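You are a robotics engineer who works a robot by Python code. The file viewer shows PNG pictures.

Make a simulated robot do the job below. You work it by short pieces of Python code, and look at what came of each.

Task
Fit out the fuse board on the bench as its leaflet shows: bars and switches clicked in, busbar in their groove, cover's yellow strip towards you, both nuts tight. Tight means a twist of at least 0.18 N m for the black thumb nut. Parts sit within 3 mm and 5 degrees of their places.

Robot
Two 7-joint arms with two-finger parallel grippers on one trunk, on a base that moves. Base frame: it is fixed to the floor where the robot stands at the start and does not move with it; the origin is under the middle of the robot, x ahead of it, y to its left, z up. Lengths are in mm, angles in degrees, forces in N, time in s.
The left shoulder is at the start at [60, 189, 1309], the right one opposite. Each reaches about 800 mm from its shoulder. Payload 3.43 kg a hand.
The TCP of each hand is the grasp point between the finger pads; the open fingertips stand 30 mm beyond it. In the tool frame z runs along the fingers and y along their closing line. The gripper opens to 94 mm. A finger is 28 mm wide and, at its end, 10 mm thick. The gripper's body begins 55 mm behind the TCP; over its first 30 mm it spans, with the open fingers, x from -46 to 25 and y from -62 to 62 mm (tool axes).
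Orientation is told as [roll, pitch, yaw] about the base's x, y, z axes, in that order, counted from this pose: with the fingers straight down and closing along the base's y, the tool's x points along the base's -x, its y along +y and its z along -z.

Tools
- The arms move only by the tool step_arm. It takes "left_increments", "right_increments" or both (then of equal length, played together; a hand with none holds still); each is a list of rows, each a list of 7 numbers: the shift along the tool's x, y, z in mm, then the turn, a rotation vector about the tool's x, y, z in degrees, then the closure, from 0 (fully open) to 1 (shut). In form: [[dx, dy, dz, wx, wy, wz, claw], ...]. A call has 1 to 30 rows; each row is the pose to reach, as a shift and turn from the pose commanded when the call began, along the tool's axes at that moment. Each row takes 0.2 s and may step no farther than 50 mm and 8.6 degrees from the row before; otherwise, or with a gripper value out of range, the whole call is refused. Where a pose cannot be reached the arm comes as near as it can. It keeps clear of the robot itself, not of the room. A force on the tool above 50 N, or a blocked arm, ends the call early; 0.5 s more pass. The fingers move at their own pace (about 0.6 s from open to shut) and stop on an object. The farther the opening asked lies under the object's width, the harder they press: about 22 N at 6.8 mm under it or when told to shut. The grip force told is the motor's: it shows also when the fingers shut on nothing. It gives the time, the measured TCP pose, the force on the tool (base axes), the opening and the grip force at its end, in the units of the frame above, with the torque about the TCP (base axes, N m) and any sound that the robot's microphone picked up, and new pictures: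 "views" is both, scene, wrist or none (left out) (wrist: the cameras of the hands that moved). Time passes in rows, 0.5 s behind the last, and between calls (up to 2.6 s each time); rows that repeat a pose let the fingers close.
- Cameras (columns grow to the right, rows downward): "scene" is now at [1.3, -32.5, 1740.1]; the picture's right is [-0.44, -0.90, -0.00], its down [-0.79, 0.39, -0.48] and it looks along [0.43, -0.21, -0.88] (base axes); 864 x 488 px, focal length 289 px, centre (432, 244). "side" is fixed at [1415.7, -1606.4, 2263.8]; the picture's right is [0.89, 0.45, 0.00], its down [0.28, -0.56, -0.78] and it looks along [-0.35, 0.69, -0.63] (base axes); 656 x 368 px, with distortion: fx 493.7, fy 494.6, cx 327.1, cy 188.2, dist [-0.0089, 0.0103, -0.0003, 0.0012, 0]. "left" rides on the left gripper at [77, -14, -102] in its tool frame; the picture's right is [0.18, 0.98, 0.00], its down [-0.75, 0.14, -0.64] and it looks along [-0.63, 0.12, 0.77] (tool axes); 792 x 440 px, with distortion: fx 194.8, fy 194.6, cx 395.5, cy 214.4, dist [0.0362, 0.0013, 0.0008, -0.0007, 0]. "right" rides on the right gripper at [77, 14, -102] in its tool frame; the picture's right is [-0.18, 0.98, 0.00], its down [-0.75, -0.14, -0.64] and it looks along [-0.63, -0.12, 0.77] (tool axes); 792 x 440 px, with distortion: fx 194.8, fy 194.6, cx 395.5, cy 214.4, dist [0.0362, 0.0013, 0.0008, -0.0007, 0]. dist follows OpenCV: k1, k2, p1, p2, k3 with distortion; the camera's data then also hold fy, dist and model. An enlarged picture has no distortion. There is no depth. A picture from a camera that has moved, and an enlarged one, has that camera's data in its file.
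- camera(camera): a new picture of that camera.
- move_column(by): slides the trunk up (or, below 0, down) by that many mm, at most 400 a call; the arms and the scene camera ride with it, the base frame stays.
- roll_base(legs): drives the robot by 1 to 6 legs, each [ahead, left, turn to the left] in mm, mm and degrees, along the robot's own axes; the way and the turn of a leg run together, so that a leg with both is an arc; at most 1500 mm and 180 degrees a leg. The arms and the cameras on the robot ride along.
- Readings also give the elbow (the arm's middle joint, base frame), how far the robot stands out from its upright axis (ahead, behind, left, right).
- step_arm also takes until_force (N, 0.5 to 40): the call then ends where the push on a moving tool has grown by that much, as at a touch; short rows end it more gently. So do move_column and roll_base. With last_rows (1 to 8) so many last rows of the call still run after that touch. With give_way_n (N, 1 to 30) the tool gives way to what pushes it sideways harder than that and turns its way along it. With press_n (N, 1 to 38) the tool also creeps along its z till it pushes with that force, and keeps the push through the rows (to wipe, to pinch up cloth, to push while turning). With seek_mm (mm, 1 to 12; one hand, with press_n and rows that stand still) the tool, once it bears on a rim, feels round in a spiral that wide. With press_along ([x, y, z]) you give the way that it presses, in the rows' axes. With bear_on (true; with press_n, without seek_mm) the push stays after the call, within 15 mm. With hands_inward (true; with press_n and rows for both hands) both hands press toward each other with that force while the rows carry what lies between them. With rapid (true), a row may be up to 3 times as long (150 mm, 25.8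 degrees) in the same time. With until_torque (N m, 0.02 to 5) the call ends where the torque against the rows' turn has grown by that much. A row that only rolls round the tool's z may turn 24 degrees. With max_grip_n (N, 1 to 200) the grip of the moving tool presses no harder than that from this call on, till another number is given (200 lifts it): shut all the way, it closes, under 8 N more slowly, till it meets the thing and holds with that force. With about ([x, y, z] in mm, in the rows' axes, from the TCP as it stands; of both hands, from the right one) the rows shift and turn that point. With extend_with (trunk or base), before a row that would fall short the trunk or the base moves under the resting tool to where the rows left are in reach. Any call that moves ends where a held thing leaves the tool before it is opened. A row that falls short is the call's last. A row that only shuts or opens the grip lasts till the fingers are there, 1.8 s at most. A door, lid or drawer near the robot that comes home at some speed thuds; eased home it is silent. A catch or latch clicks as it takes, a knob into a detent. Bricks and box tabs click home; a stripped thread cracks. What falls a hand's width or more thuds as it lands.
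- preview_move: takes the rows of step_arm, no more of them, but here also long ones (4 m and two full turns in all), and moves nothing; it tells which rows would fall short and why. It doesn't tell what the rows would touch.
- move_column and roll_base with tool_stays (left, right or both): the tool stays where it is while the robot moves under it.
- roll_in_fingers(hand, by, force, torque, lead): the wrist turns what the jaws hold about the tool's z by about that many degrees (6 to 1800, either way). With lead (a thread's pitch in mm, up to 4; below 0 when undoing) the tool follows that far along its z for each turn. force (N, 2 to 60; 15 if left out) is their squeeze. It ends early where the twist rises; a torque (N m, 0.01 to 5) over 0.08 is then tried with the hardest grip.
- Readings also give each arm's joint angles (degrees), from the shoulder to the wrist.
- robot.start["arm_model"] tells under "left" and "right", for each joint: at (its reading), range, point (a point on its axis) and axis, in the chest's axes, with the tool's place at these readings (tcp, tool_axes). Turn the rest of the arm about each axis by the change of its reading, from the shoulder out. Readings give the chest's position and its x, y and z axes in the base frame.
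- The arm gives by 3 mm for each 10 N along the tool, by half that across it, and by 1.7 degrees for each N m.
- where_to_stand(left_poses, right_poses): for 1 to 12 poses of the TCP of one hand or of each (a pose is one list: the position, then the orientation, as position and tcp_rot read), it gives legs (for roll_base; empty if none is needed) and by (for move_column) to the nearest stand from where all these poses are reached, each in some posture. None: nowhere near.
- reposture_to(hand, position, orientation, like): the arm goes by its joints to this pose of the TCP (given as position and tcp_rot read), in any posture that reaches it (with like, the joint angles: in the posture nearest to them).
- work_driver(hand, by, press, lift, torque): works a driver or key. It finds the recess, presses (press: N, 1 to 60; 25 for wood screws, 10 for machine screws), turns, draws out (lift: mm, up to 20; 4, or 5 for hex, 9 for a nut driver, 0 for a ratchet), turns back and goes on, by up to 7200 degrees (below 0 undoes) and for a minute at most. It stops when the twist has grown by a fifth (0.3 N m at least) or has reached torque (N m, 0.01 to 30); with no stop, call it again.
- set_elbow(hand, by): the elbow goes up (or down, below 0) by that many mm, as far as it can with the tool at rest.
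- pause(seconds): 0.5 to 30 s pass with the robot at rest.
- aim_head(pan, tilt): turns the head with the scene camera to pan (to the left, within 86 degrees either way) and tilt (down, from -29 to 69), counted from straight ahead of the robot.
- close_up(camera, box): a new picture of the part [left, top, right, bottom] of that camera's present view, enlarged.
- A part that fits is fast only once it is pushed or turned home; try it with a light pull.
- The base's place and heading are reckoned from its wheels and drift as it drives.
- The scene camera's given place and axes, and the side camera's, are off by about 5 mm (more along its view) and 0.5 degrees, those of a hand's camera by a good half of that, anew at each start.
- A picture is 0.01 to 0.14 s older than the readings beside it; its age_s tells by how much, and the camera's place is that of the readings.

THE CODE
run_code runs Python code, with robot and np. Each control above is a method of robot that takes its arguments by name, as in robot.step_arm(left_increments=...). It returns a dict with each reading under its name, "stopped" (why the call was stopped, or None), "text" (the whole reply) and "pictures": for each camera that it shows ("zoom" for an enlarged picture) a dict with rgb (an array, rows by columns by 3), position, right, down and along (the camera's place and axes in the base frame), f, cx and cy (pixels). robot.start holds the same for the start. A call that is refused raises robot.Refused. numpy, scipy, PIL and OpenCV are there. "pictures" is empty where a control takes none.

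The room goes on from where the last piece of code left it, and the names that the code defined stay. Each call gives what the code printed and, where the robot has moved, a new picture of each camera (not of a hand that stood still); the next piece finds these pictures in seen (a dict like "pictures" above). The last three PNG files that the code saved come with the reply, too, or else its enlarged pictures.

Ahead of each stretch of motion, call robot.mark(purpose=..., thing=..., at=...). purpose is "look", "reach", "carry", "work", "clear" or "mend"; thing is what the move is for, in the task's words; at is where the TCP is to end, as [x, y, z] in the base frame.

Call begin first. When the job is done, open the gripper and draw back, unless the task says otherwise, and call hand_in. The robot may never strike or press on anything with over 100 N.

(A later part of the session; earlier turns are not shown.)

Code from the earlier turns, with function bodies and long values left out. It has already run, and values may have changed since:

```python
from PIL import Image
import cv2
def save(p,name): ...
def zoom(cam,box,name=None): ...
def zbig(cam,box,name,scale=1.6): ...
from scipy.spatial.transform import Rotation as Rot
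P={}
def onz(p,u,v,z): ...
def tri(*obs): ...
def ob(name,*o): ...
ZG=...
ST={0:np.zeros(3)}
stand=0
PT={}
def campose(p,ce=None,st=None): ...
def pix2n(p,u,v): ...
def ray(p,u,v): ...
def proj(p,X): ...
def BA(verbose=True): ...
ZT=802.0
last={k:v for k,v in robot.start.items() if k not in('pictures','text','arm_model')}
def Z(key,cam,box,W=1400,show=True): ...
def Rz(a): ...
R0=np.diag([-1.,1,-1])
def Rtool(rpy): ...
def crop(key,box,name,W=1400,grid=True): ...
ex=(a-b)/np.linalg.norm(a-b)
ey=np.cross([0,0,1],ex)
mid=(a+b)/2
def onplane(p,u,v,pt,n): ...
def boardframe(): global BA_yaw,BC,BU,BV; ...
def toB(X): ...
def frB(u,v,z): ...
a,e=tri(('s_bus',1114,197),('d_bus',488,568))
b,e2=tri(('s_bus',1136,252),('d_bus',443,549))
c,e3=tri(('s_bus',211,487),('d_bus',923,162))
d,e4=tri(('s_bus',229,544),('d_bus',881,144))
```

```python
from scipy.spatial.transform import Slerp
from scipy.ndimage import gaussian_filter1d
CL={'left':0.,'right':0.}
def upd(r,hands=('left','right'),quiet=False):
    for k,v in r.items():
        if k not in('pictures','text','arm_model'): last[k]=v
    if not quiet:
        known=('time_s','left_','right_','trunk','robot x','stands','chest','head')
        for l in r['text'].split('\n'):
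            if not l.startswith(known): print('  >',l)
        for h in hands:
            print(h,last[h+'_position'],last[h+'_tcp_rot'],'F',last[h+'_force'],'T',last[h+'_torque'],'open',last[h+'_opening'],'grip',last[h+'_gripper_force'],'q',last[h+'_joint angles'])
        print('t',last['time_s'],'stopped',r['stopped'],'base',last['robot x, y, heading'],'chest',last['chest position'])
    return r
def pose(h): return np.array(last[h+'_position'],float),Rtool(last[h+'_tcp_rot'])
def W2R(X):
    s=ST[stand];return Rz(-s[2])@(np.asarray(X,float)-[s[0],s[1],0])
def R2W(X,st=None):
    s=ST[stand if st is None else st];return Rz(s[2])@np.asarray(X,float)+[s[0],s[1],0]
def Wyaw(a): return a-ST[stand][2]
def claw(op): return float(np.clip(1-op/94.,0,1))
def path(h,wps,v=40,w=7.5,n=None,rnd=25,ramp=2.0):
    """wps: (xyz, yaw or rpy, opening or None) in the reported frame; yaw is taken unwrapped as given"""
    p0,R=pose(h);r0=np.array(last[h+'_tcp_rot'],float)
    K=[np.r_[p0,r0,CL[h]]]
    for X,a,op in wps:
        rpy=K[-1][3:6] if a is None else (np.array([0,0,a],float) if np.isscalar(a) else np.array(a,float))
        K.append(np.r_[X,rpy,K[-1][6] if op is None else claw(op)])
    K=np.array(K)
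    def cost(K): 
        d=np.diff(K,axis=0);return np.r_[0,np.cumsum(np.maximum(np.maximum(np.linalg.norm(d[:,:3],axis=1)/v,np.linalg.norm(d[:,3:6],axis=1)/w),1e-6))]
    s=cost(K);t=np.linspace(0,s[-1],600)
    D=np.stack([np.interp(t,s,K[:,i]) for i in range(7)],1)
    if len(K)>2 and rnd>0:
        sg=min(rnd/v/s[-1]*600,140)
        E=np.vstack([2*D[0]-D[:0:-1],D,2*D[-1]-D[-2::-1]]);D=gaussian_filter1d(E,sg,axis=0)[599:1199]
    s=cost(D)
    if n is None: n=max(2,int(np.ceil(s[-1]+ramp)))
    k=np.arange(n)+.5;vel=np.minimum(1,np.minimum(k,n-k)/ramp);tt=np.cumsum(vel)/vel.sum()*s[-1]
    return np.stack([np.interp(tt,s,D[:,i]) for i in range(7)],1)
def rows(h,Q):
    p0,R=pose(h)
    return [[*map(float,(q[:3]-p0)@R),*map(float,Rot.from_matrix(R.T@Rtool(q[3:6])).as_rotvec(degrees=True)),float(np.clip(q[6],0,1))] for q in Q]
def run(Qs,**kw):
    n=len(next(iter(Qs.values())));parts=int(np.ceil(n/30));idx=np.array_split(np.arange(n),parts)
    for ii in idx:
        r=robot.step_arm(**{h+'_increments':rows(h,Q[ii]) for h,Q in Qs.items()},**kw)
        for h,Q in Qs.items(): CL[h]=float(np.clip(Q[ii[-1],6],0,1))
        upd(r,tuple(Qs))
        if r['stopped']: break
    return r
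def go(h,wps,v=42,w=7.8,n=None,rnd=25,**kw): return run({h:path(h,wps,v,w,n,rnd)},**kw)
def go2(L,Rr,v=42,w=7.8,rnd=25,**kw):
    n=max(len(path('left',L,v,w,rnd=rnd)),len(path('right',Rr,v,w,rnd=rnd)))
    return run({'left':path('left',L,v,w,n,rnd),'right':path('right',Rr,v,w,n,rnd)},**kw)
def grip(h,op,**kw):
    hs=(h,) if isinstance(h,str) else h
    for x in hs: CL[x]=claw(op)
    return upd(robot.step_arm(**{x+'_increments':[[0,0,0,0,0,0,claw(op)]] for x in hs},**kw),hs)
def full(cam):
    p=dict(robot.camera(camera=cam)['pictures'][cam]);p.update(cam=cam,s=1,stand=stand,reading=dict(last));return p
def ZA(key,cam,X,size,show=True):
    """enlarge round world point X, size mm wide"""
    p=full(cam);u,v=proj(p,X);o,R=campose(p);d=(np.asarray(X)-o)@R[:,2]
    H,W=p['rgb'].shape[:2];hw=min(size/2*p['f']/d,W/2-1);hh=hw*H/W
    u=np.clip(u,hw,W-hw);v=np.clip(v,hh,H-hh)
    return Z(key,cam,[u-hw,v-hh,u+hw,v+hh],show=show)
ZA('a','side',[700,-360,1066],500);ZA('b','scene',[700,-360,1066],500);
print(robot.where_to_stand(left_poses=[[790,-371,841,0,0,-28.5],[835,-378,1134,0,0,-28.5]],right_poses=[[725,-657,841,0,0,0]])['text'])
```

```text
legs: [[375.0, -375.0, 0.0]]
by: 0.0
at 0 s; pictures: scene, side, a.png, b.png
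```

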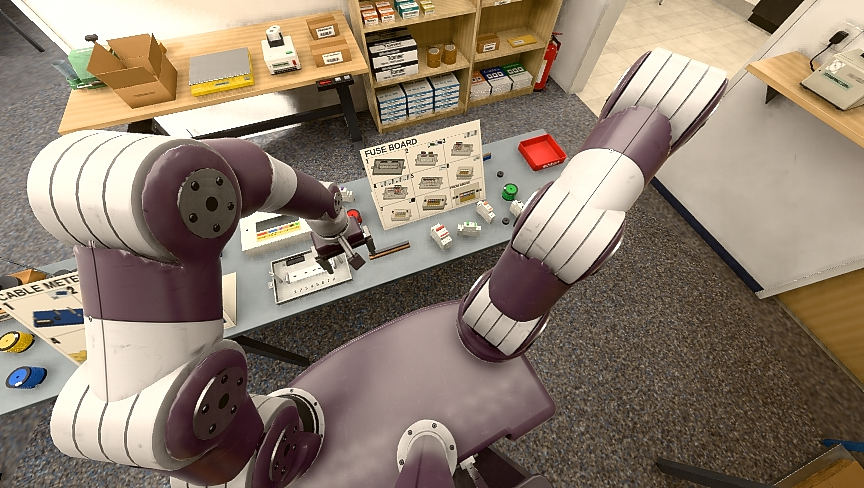

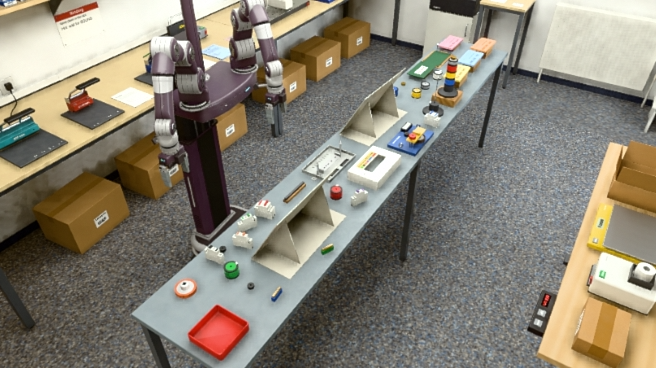

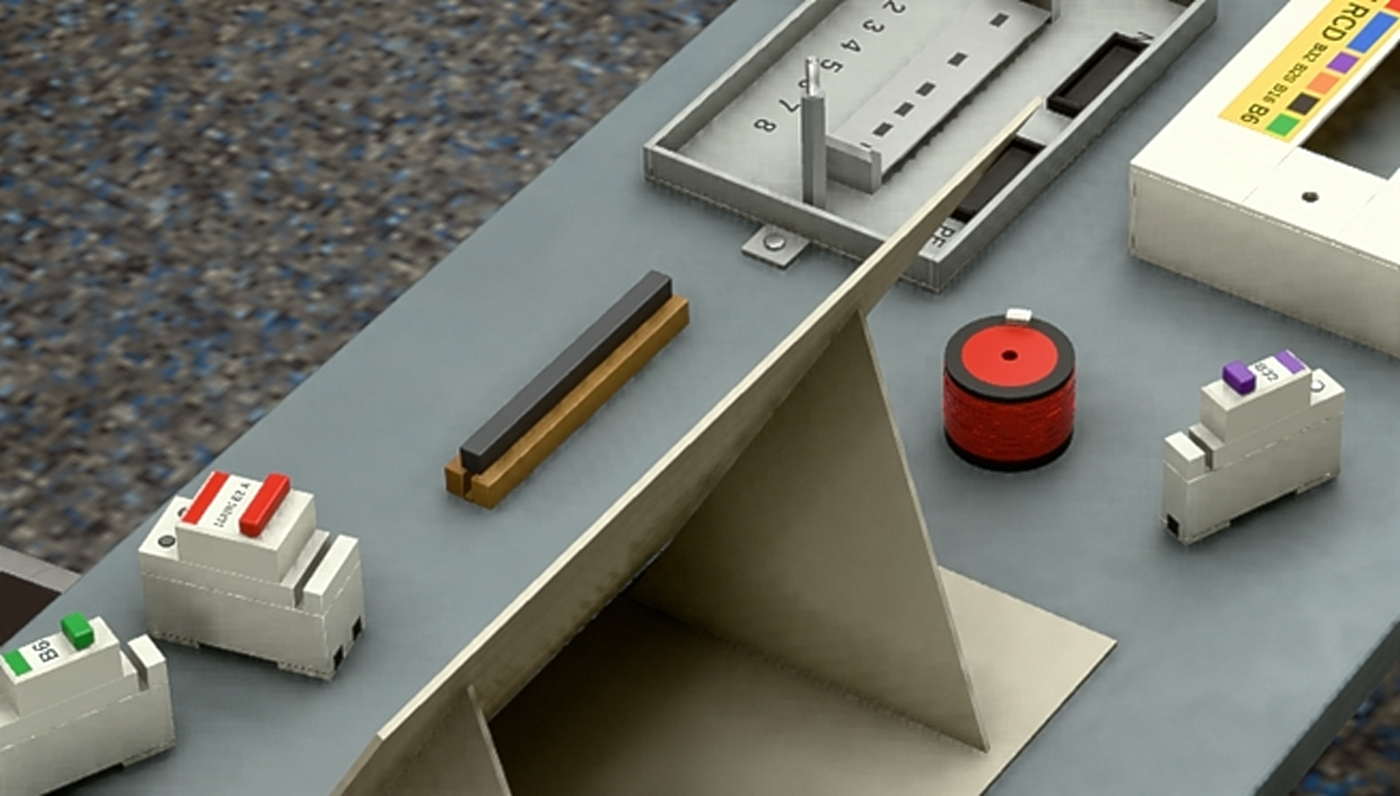

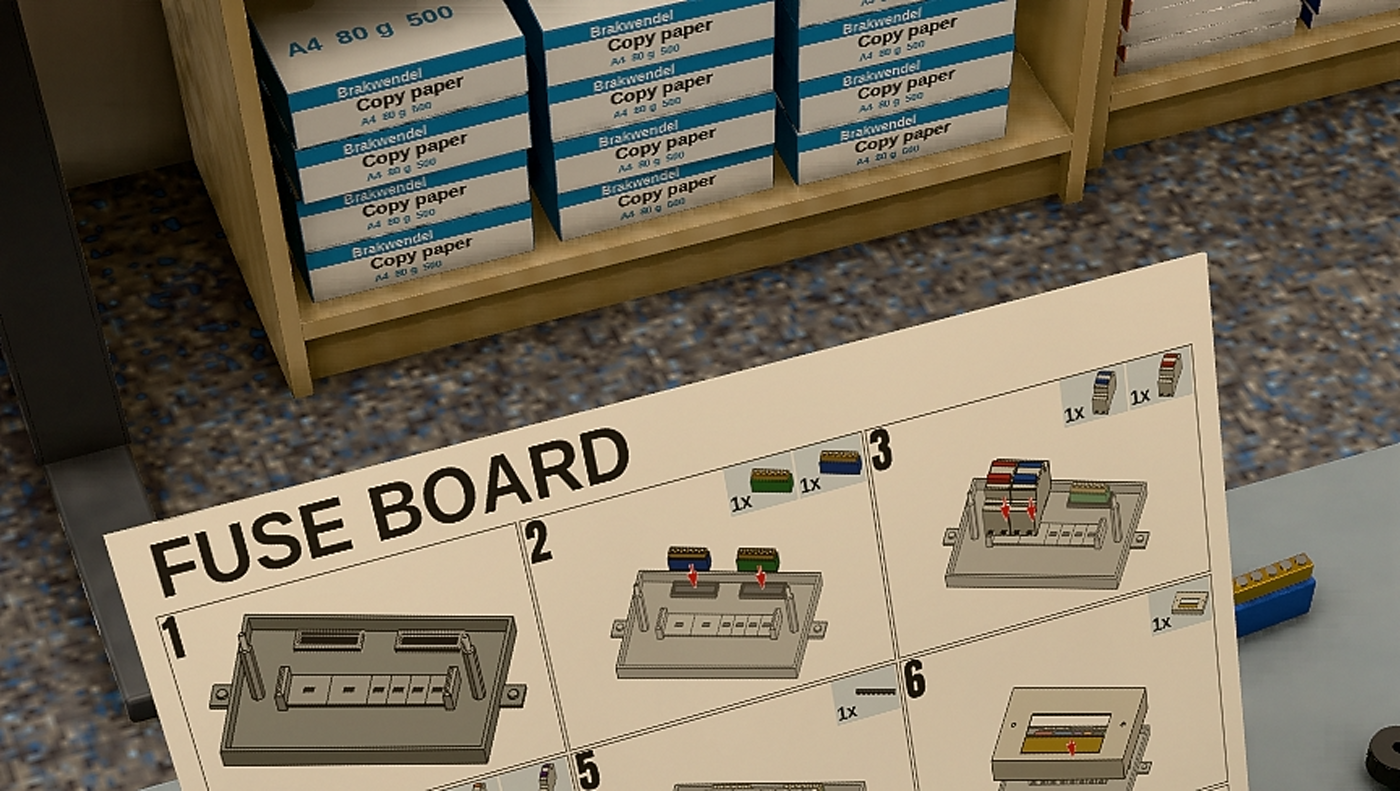

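```python
print(tri(('a',377,735),('b',1207,252)),tri(('a',1036,97),('b',103,535)))
NOM={'scene':(864,488,289,432,244,None),'side':(656,368,493.7,327.1,188.2,None),'left':(792,440,194.8,395.5,214.4,[0.0362,0.0013,0.0008,-0.0007,0]),'right':(792,440,194.8,395.5,214.4,[0.0362,0.0013,0.0008,-0.0007,0])}
def ZA(key,cam,X,size,show=True,W_=1400):
    W,H,f,cx,cy,dist=NOM[cam]
    p=dict(Z('_tmp',cam,[0,0,W//2,H//2],show=False));p.update(f=f,cx=cx,cy=cy,s=1,dist=dist)
    u,v=proj(p,X);o,R=campose(p);d=(np.asarray(X)-o)@R[:,2]
    hw=min(size/2*f/d,W/2-1);hh=hw*H/W
    u=np.clip(u,hw,W-hw);v=np.clip(v,hh,H-hh)
    Z(key,cam,[u-hw,v-hh,u+hw,v+hh],W=W_,show=show)
def prev(h,X,yaw):
    r=robot.preview_move(**{h+'_increments':rows(h,np.array([np.r_[X,([0,0,yaw] if np.isscalar(yaw) else yaw),CL[h]]]))});return r['text']
for d,z in ((470,1134),(500,1134),(520,1134),(500,841),(520,841),(540,841),(540,890),(560,890),(260,880),(230,880),(230,980)):
    print(d,z,prev('left',[60+d*np.cos(-.3),189+d*np.sin(-.3),z],-20))
```

```text
(array([ 686.32, -562.51, 1067.01]), [0.3, 0.3]) (array([ 727.92, -144.33, 1067.21]), [0.4, 0.4])
470 1134 every row is in reach
500 1134 every row is in reach
520 1134 every row is in reach
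500 841 every row is in reach
520 841 every row is in reach
540 841 left hand would fall short: row 1 (row 1: joint 6 at its end (1 is at the shoulder); short by 5.0 mm and 0.0 degrees; the last pose is in reach with the trunk moved by -150.0 mm; with extend_with the robot looks for a place from which the rows are in reach)
540 890 every row is in reach
560 890 left hand would fall short: row 1 (row 1: joint 6 at its end (1 is at the shoulder); short by 7.0 mm and 0.0 degrees; the last pose is in reach with the trunk moved by -50.0 mm; with extend_with the robot looks for a place from which the rows are in reach)
260 880 every row is in reach
230 880 every row is in reach
230 980 every row is in reach
at 0 s; pictures: scene, side
```

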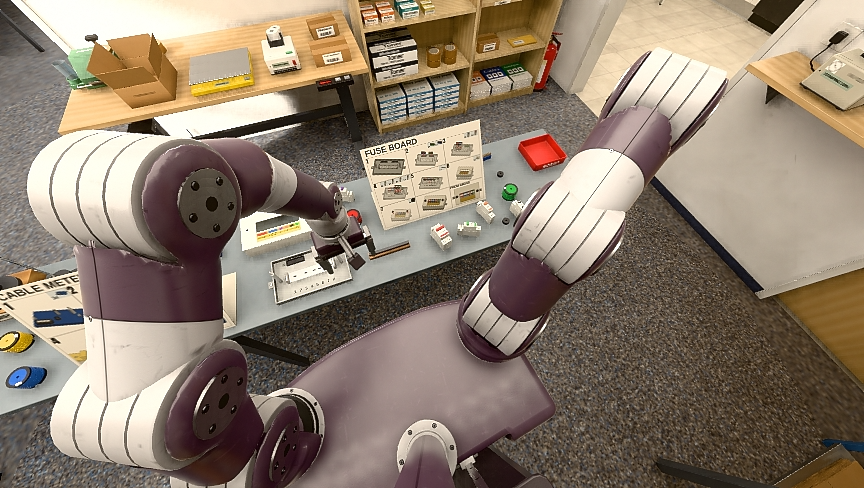

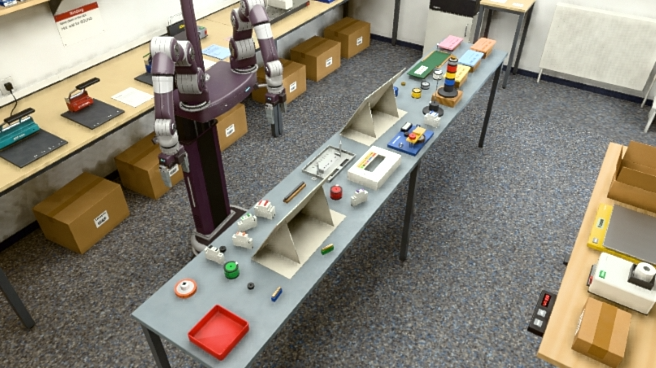

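```python
def drive(*targets,**kw):
    """targets in the world frame (x,y,heading)"""
    global stand
    x,y,h=last['robot x, y, heading'];legs=[]
    for X,Y,H in targets:
        t=W2R([X,Y,0]);H=Wyaw(H);th=H-h
        d=Rz(-(h+th/2))@np.array([t[0]-x,t[1]-y,0])/np.sinc(np.radians(th)/2/np.pi)
        legs.append([float(d[0]),float(d[1]),float(th)]);x,y,h=t[0],t[1],H
    r=robot.roll_base(legs=legs,**kw);ST[stand+1]=ST[stand].copy();stand+=1
    return upd(r)
robot.mark(purpose='reach',thing='green bar and blue bar',at=[790,-371,841])
drive((345,-360,-5.6));
```

```text
left [690.4, -396.3, 1133.6] [0.2, 0.1, -6.2] F [0.4, 0.4, -0.4] T [0.01, 0.0, 0.02] open 94.0 grip 0.1 q [-32.6, 18.6, 21.1, 110.9, 0.1, 29.3, 32.5]
right [493.7, -895.9, 1098.8] [0.2, 0.3, -6.1] F [0.2, 0.0, 0.1] T [0.02, 0.0, 0.0] open 93.6 grip 0.1 q [65.9, 22.3, 27.0, 104.2, 0.0, 26.5, -65.9]
t 2.8 stopped None base [342.2, -356.8, -6.0] chest [344.0, -365.3, 1308.5]
at 3 s; pictures: scene, right, left, side
```

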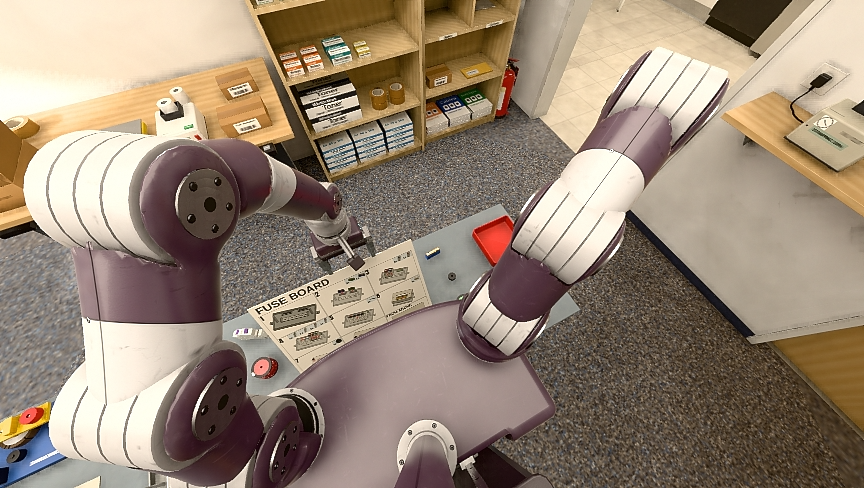

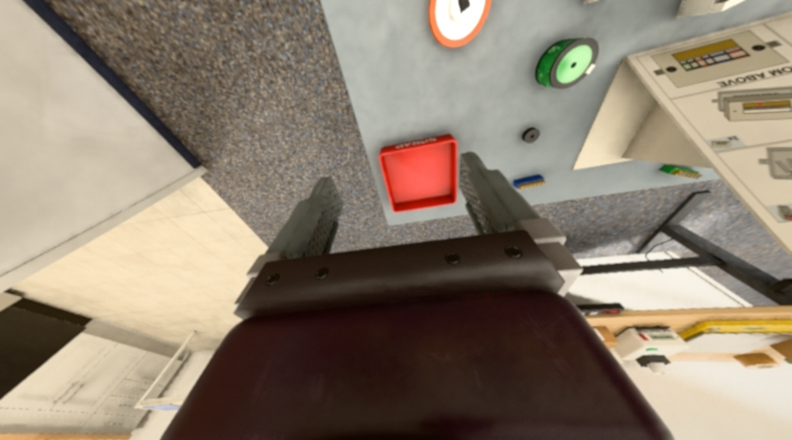

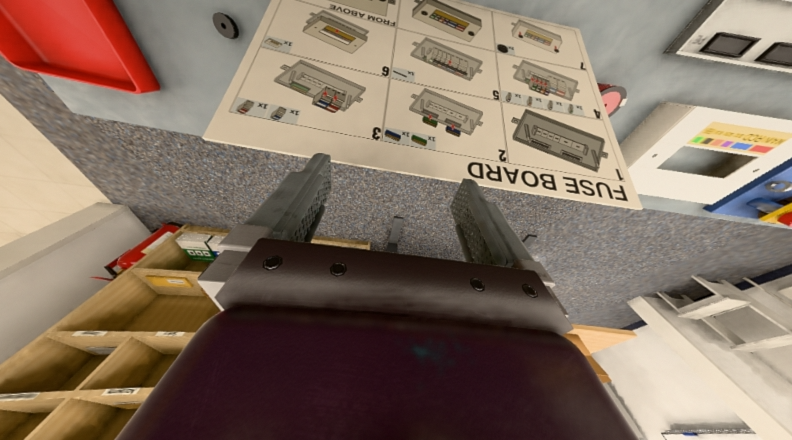

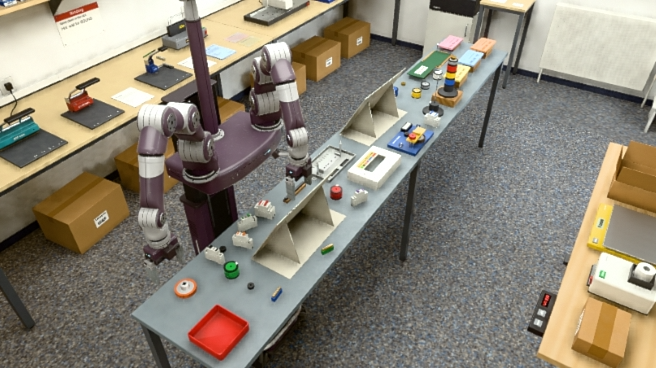

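```python
Z('s1a','scene',[395,235,485,288]);Z('s1b','scene',[205,315,315,382]);Z('r1a','right',[480,45,720,195]);
print(P['s1a']['position'],P['r1a']['position'])
```

```text
[ 341.8 -396.4 1740. ] [ 417.9 -874.1 1201.9]
at 3 s; pictures: s1a.png, s1b.png, r1a.png
```

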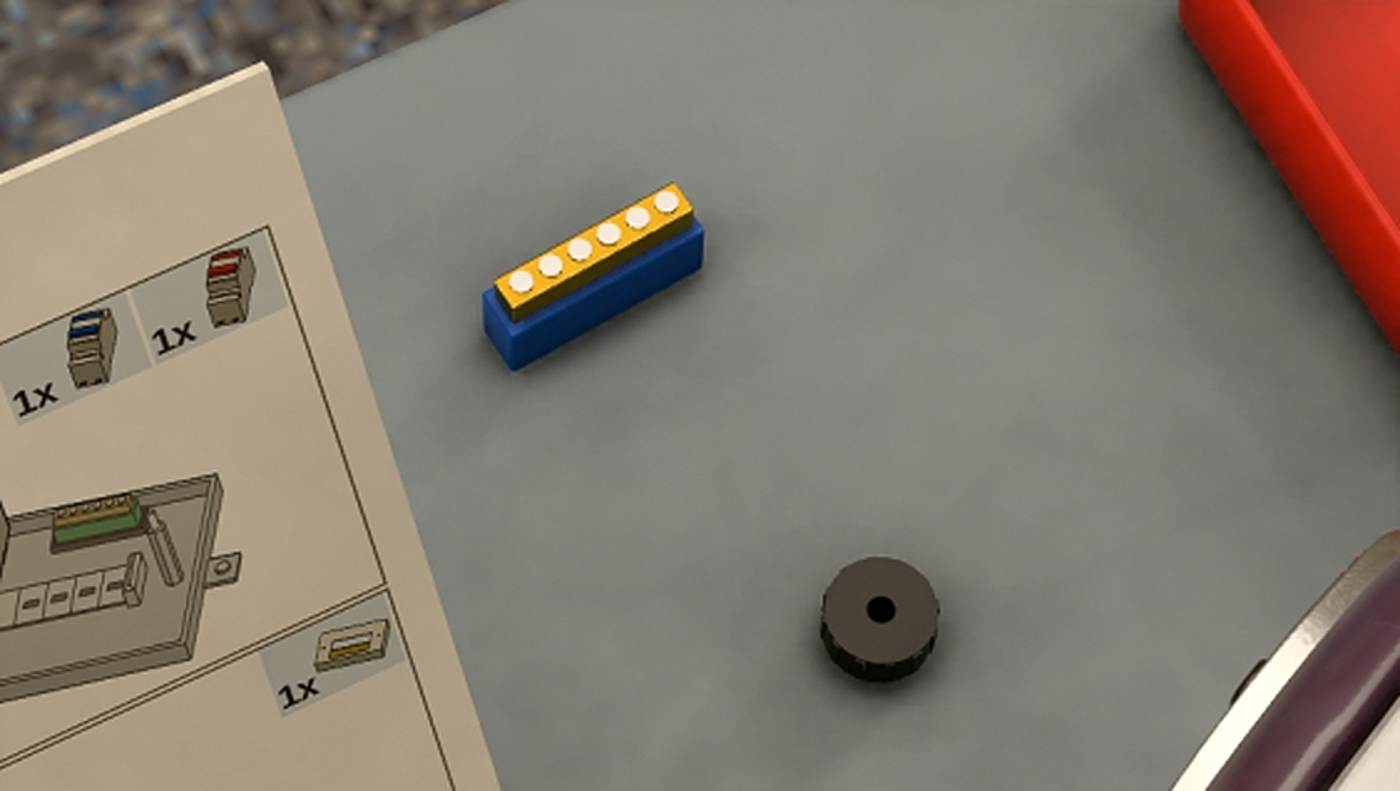

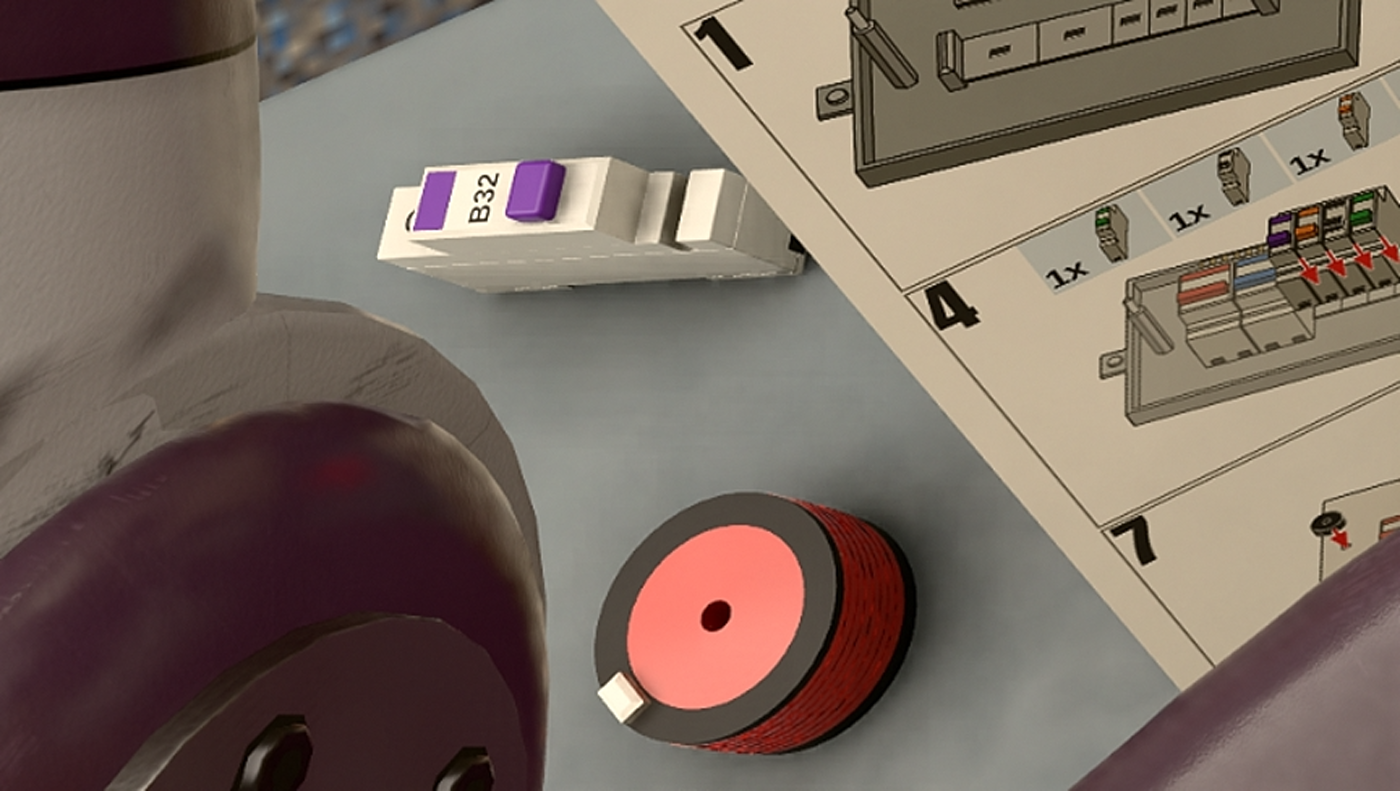

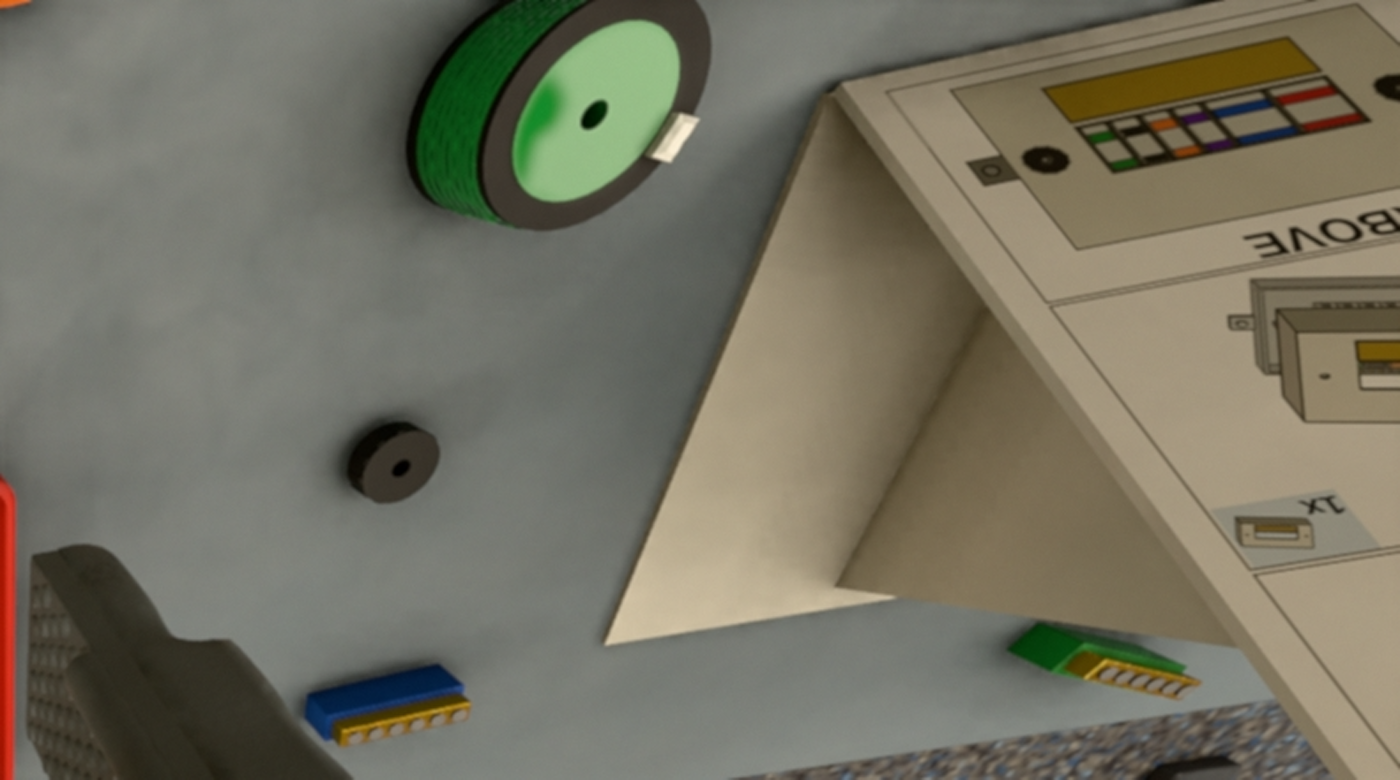

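```python
Z('l1a','left',[395,0,610,125]);Z('l1b','left',[590,0,792,190]);
```

```text
at 3 s; pictures: l1a.png, l1b.png
```

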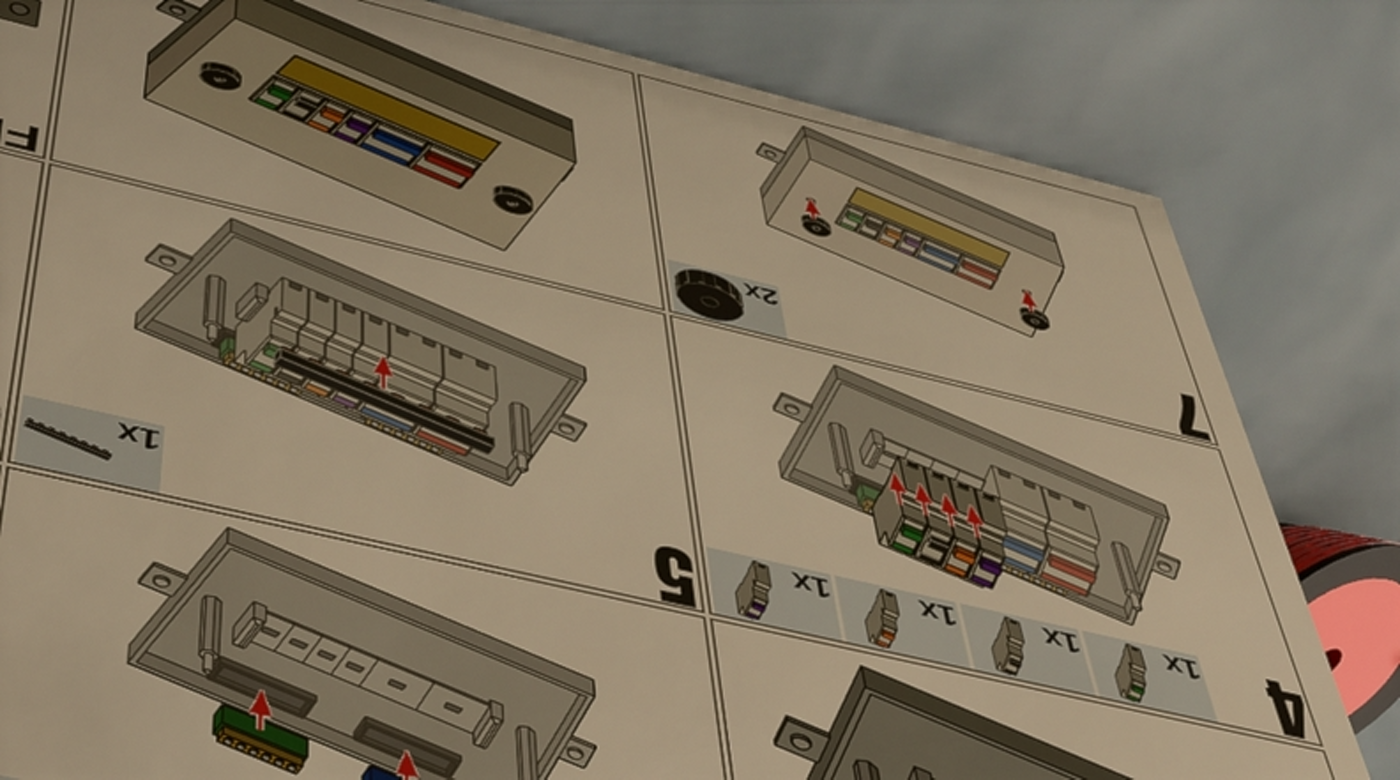

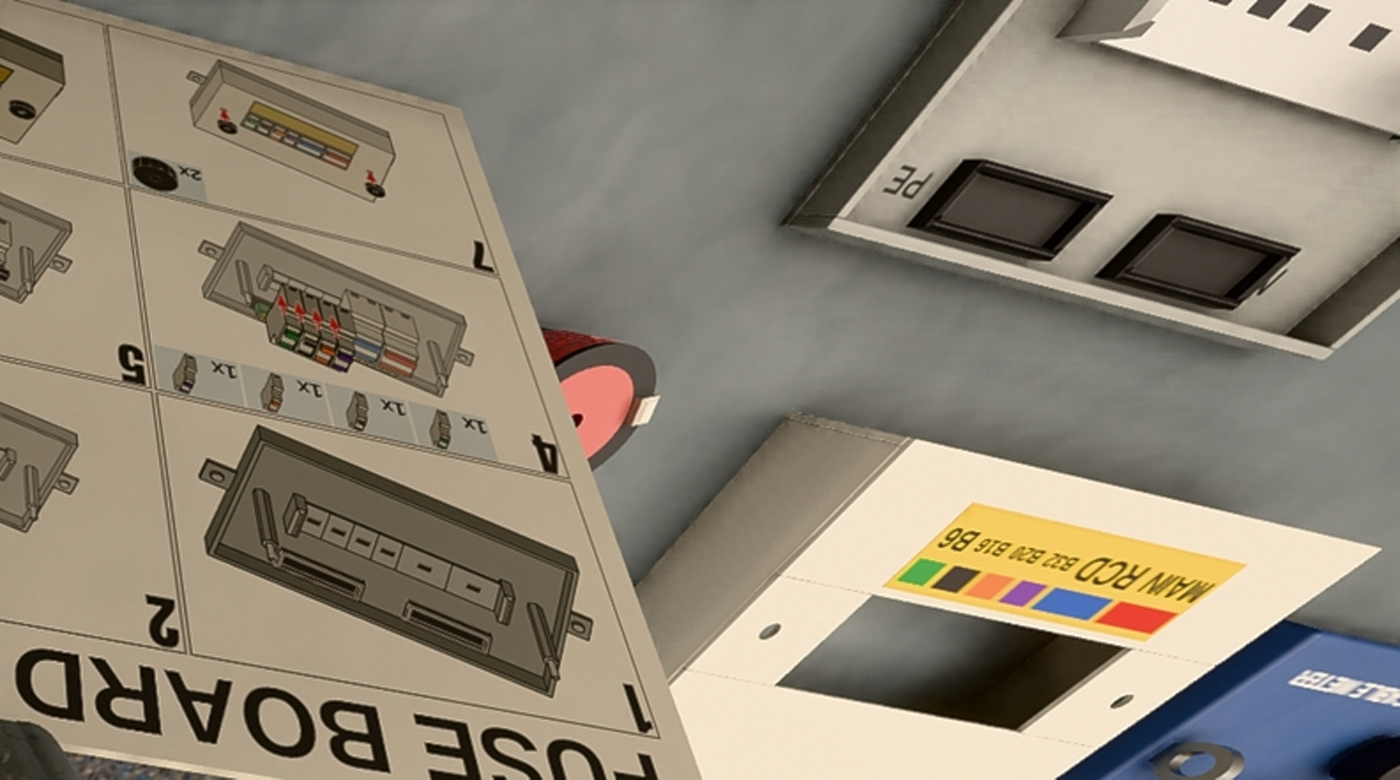

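```python
ob('blue1',('s1a',666.5,202),('r1a',355,737));ob('blue5',('s1a',550,266),('r1a',441,719.5));ob('blue6',('s1a',520.5,282),('d_parts2',719,557),('r1a',461,715))
ob('nut2',('s1a',880.5,609.5),('r1a',400.5,468));ob('gspool',('r1a',594.5,114.5));ob('rspool',('s1b',715.5,616))
ob('green1',('d_parts2',1211.5,121.5),('r1a',1107,673));ob('green6',('d_parts2',1303,75.5),('r1a',1183,688))
ob('pu_str',('s1b',434.5,201),('d_cover',641.5,553.5))
ob('covHL',('l1b',1121,701.5));ob('covHR',('l1b',769,631),('d_cover',664.5,368.5));ob('covgreen',('l1b',920,572));ob('m2',('l1b',1370,37));ob('m3',('l1b',1310,18));ob('covFL',('l1b',1383,549))
ZG['bar']+=['blue6','green1','green6'];ZG['str'].append('pu_str');ZG['cov'].append('covHR')
BA()
for n in ('blue1','blue6','green1','green6','pu_str','m1','botFR'): print(n,PT[n])
```

```text
d_board {'rimFL': 0.7, 'rimFR': 0.2, 'rimBL': 0.1, 'rimBR': 0.3, 'm1': 0.2, 'm2': 0.1, 'm3': 0.2, 'm4': 0.1, 'm5': 0.3, 'n8': 0.5, 'n5': 0.1, 'postL': 0.1, 'postR': 0.3, 'botFR': 0.4, 'earR': 0.2}
d_cover {'covHL': 0.4, 'covFL': 0.1, 'covWBL': 0.3, 'covgreen': 0.4, 'rspool': 0.6, 'pu_str': 0.2, 'covHR': 0.4}
d_parts {'nut1': 0.2, 'or_scr': 0.2, 'gr_scr': 0.3, 'bk_scr': 0.2, 'red_scr1': 0.1, 'or_str': 0.2, 'gr_str': 0.3, 'bk_str': 0.4, 'red_str': 0.2}
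d_parts2 {'nut2': 0.1, 'gspool': 0.2, 'blue1': 0.4, 'blue5': 0.7, 'blue6': 0.4, 'green1': 0.2, 'green6': 0.2}
l1b {'m2': 0.3, 'm3': 0.4, 'covHL': 0.6, 'covFL': 0.2, 'covgreen': 0.1, 'covHR': 0.5}
l_board {'rimFL': 0.2, 'rimFR': 0.1, 'rimBR': 0.3, 'm2': 0.2, 'm3': 0.2, 'm4': 0.1, 'm5': 0.2, 'n8': 0.1, 'n5': 0.1, 'postR': 0.3, 'botFR': 0.2, 'earR': 0.1}
l_parts {'nut1': 0.1, 'nut2': 0.6, 'gspool': 0.6, 'or_scr': 0.0, 'bk_scr': 0.2, 'red_scr1': 0.2, 'red_scr2': 0.1, 'or_str': 0.2, 'gr_str': 0.1, 'red_str': 0.1}
r1a {'nut2': 0.7, 'gspool': 0.3, 'blue1': 0.4, 'blue5': 1.1, 'blue6': 1.1, 'green1': 0.3, 'green6': 0.5}
r_board {'rimFR': 0.5, 'rimBL': 0.5, 'rimBR': 0.6, 'm1': 0.3, 'm2': 0.3, 'm3': 0.1, 'm4': 0.2, 'm5': 0.1, 'n8': 0.3, 'n5': 0.2, 'postR': 0.8, 'botFR': 0.3, 'earR': 0.4}
r_parts {'nut1': 0.2, 'gspool': 0.2, 'or_scr': 0.2, 'gr_scr': 0.3, 'or_str': 0.2, 'gr_str': 0.3, 'bk_str': 0.1}
s1a {'nut2': 0.9, 'blue1': 1.1, 'blue5': 1.1, 'blue6': 0.9}
s1b {'rspool': 0.6, 'pu_str': 0.2}
s_board {'rimFL': 0.2, 'rimFR': 0.3, 'rimBL': 0.1, 'm1': 0.2, 'm2': 0.1, 'm3': 0.0, 'm4': 0.1, 'n8': 0.2, 'n5': 0.1, 'postL': 0.0, 'botFR': 0.6}
s_cover {'covHL': 0.1, 'covFL': 0.1, 'covWBL': 0.2, 'covgreen': 0.7, 'rspool': 0.5}
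s_parts {'nut1': 0.2, 'or_scr': 0.2, 'gr_scr': 0.2, 'bk_scr': 0.3, 'red_scr1': 0.3, 'red_scr2': 0.2, 'or_str': 0.1, 'gr_str': 0.3, 'bk_str': 0.3, 'red_str': 0.3}
s_parts2 {'nut2': 0.2, 'gspool': 0.2, 'blue1': 0.6, 'blue5': 0.3}
scene [ 0.78  0.71  4.33 -0.21  0.47 -0.28] sd [1.72 1.75 2.17 0.09 0.09 0.08]
side [-0.97 -1.04 -0.85 -0.36 -0.12  0.03] sd [2.61 2.44 4.32 0.06 0.07 0.09]
left [ 0.34  0.95  2.44  0.05 -0.13 -0.07] sd [1.32 1.28 1.9  0.1  0.07 0.07]
right [-0.47 -0.37 -2.09 -0.32  0.11 -0.08] sd [1.23 1.28 1.92 0.12 0.08 0.07]
{0: array([0., 0., 0.]), 1: array([ 4.5 , -5.15, -0.16])} cost 39.19708251407529 pt sd [1.94 1.87 2.1 ]
blue1 [ 725.89 -678.56  833.22]
blue6 [ 726.37 -638.28  833.3 ]
green1 [ 781.92 -390.77  833.3 ]
green6 [ 800.62 -355.79  833.22]
pu_str [792.39 -26.79 871.51]
m1 [540.73 212.29 812.54]
botFR [444.02  40.54 801.12]
at 3 s; pictures: none, as the robot has not moved
```

```python
robot.mark(purpose='reach',thing='green bar and blue bar',at=[788,-366,843])
go2([(W2R([836,-392,1140]),Wyaw(-22),80),(W2R([836,-386,1060]),Wyaw(-28.1),74),(W2R([830,-382,925]),Wyaw(-28.1),72)],
    [(W2R([712,-690,1030]),Wyaw(-0.7),76),(W2R([723,-660,905]),Wyaw(-0.7),72)]);
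Z('l2','left',[300,70,500,230]);Z('r2','right',[300,110,500,230]);
```

```text
> left joints allow a turn about the tool's z of: [170.0, -170.0]
  > right joints allow a turn about the tool's z of: [190.0, -160.0]
left [824.5, -374.1, 925.0] [-0.3, -0.2, -28.0] F [-0.6, 0.2, -0.2] T [-0.02, 0.02, 0.01] open 71.1 grip 0.1 q [-19.6, 63.1, 20.4, 72.2, 0.4, 24.0, -2.8]
right [718.0, -651.8, 905.7] [-0.1, -0.2, -0.6] F [-0.5, -1.5, 0.1] T [0.01, -0.01, 0.02] open 72.9 grip 0.0 q [10.0, 52.0, 36.0, 85.7, -1.0, 6.0, -14.6]
t 6.4 stopped None base [340.2, -359.3, -5.6] chest [342.3, -358.4, 1307.4]
at 6 s; pictures: scene, right, left, side, l2.png, r2.png
```

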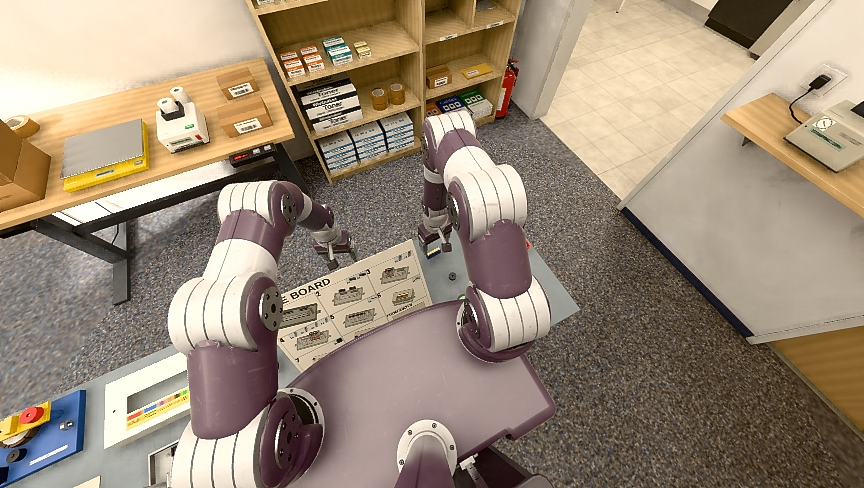

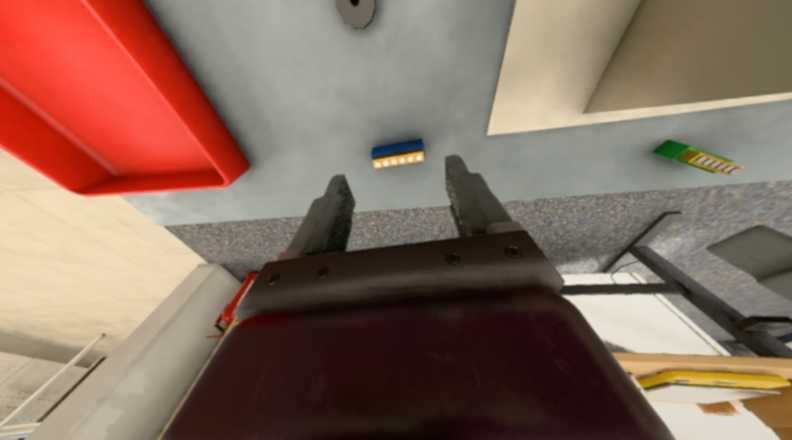

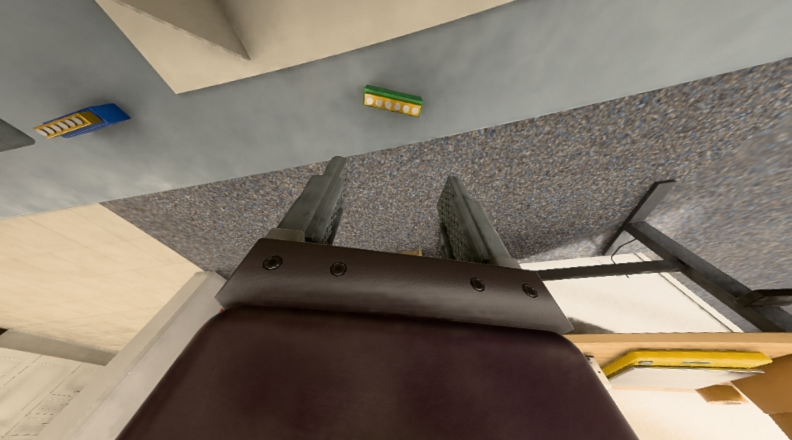

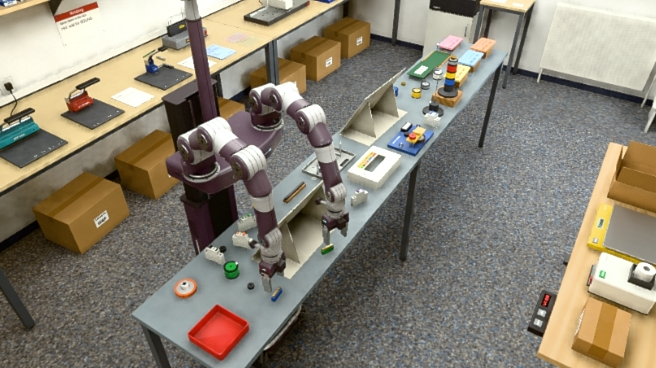

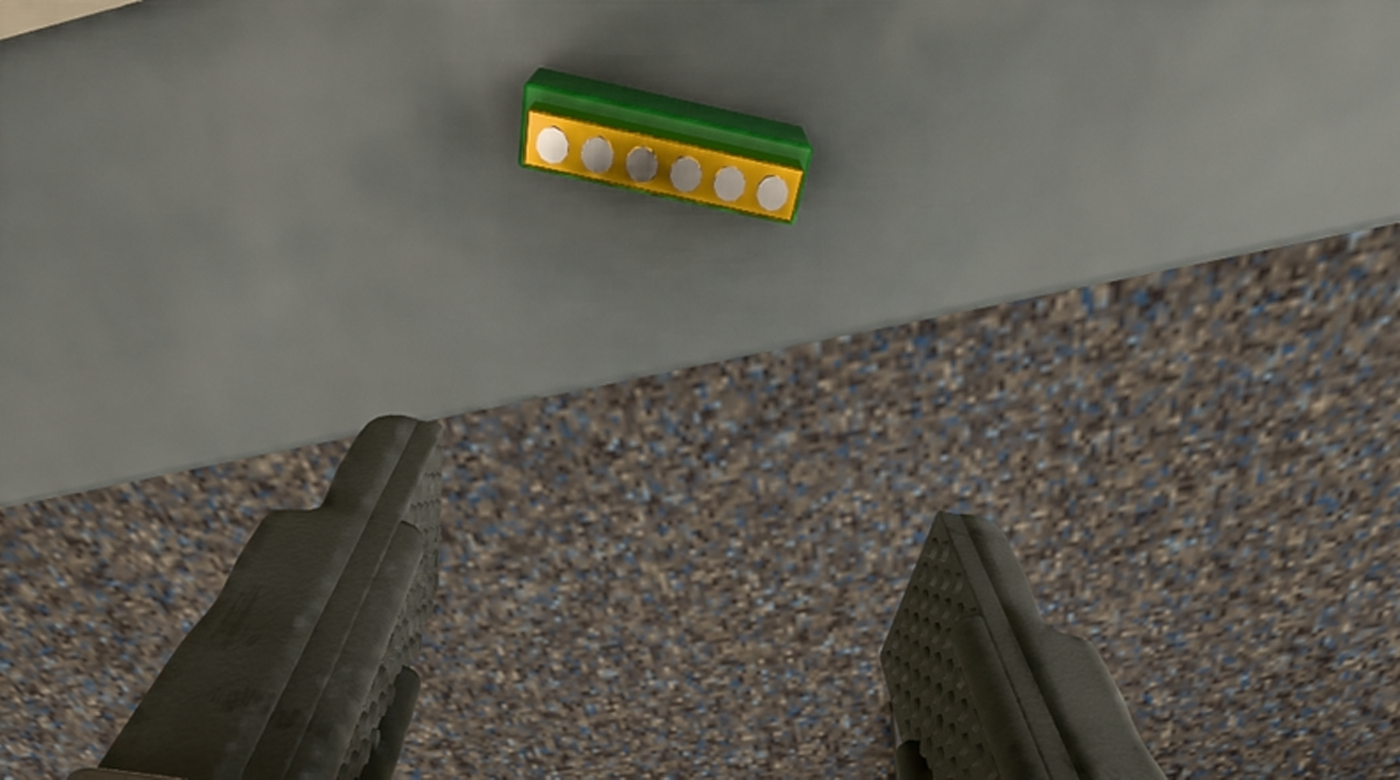

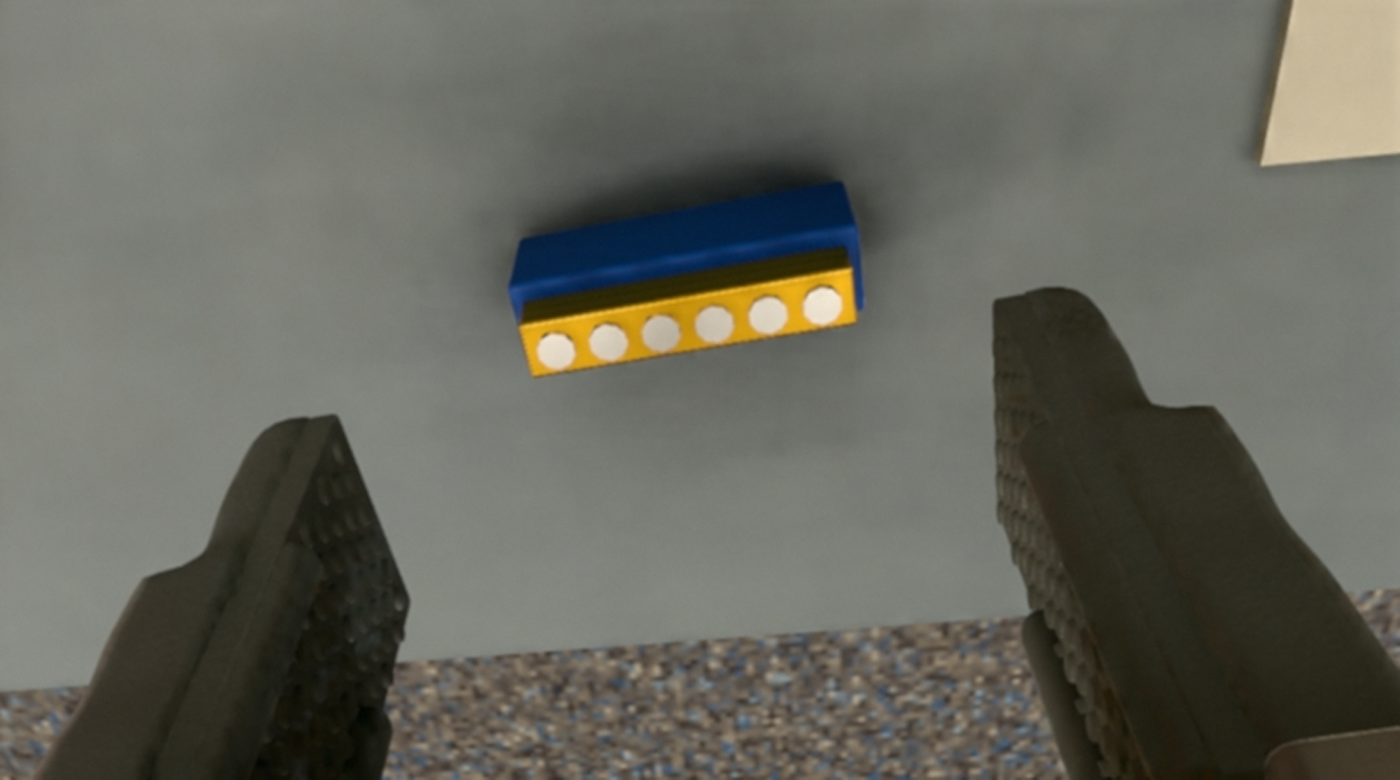

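```python
Z('l2b','left',[20,60,200,160],W=1000);Z('r2b','right',[630,120,760,192],W=1000);Z('s2b','scene',[95,365,205,452],W=1000);
```

```text
at 6 s; pictures: l2b.png, r2b.png, s2b.png
```

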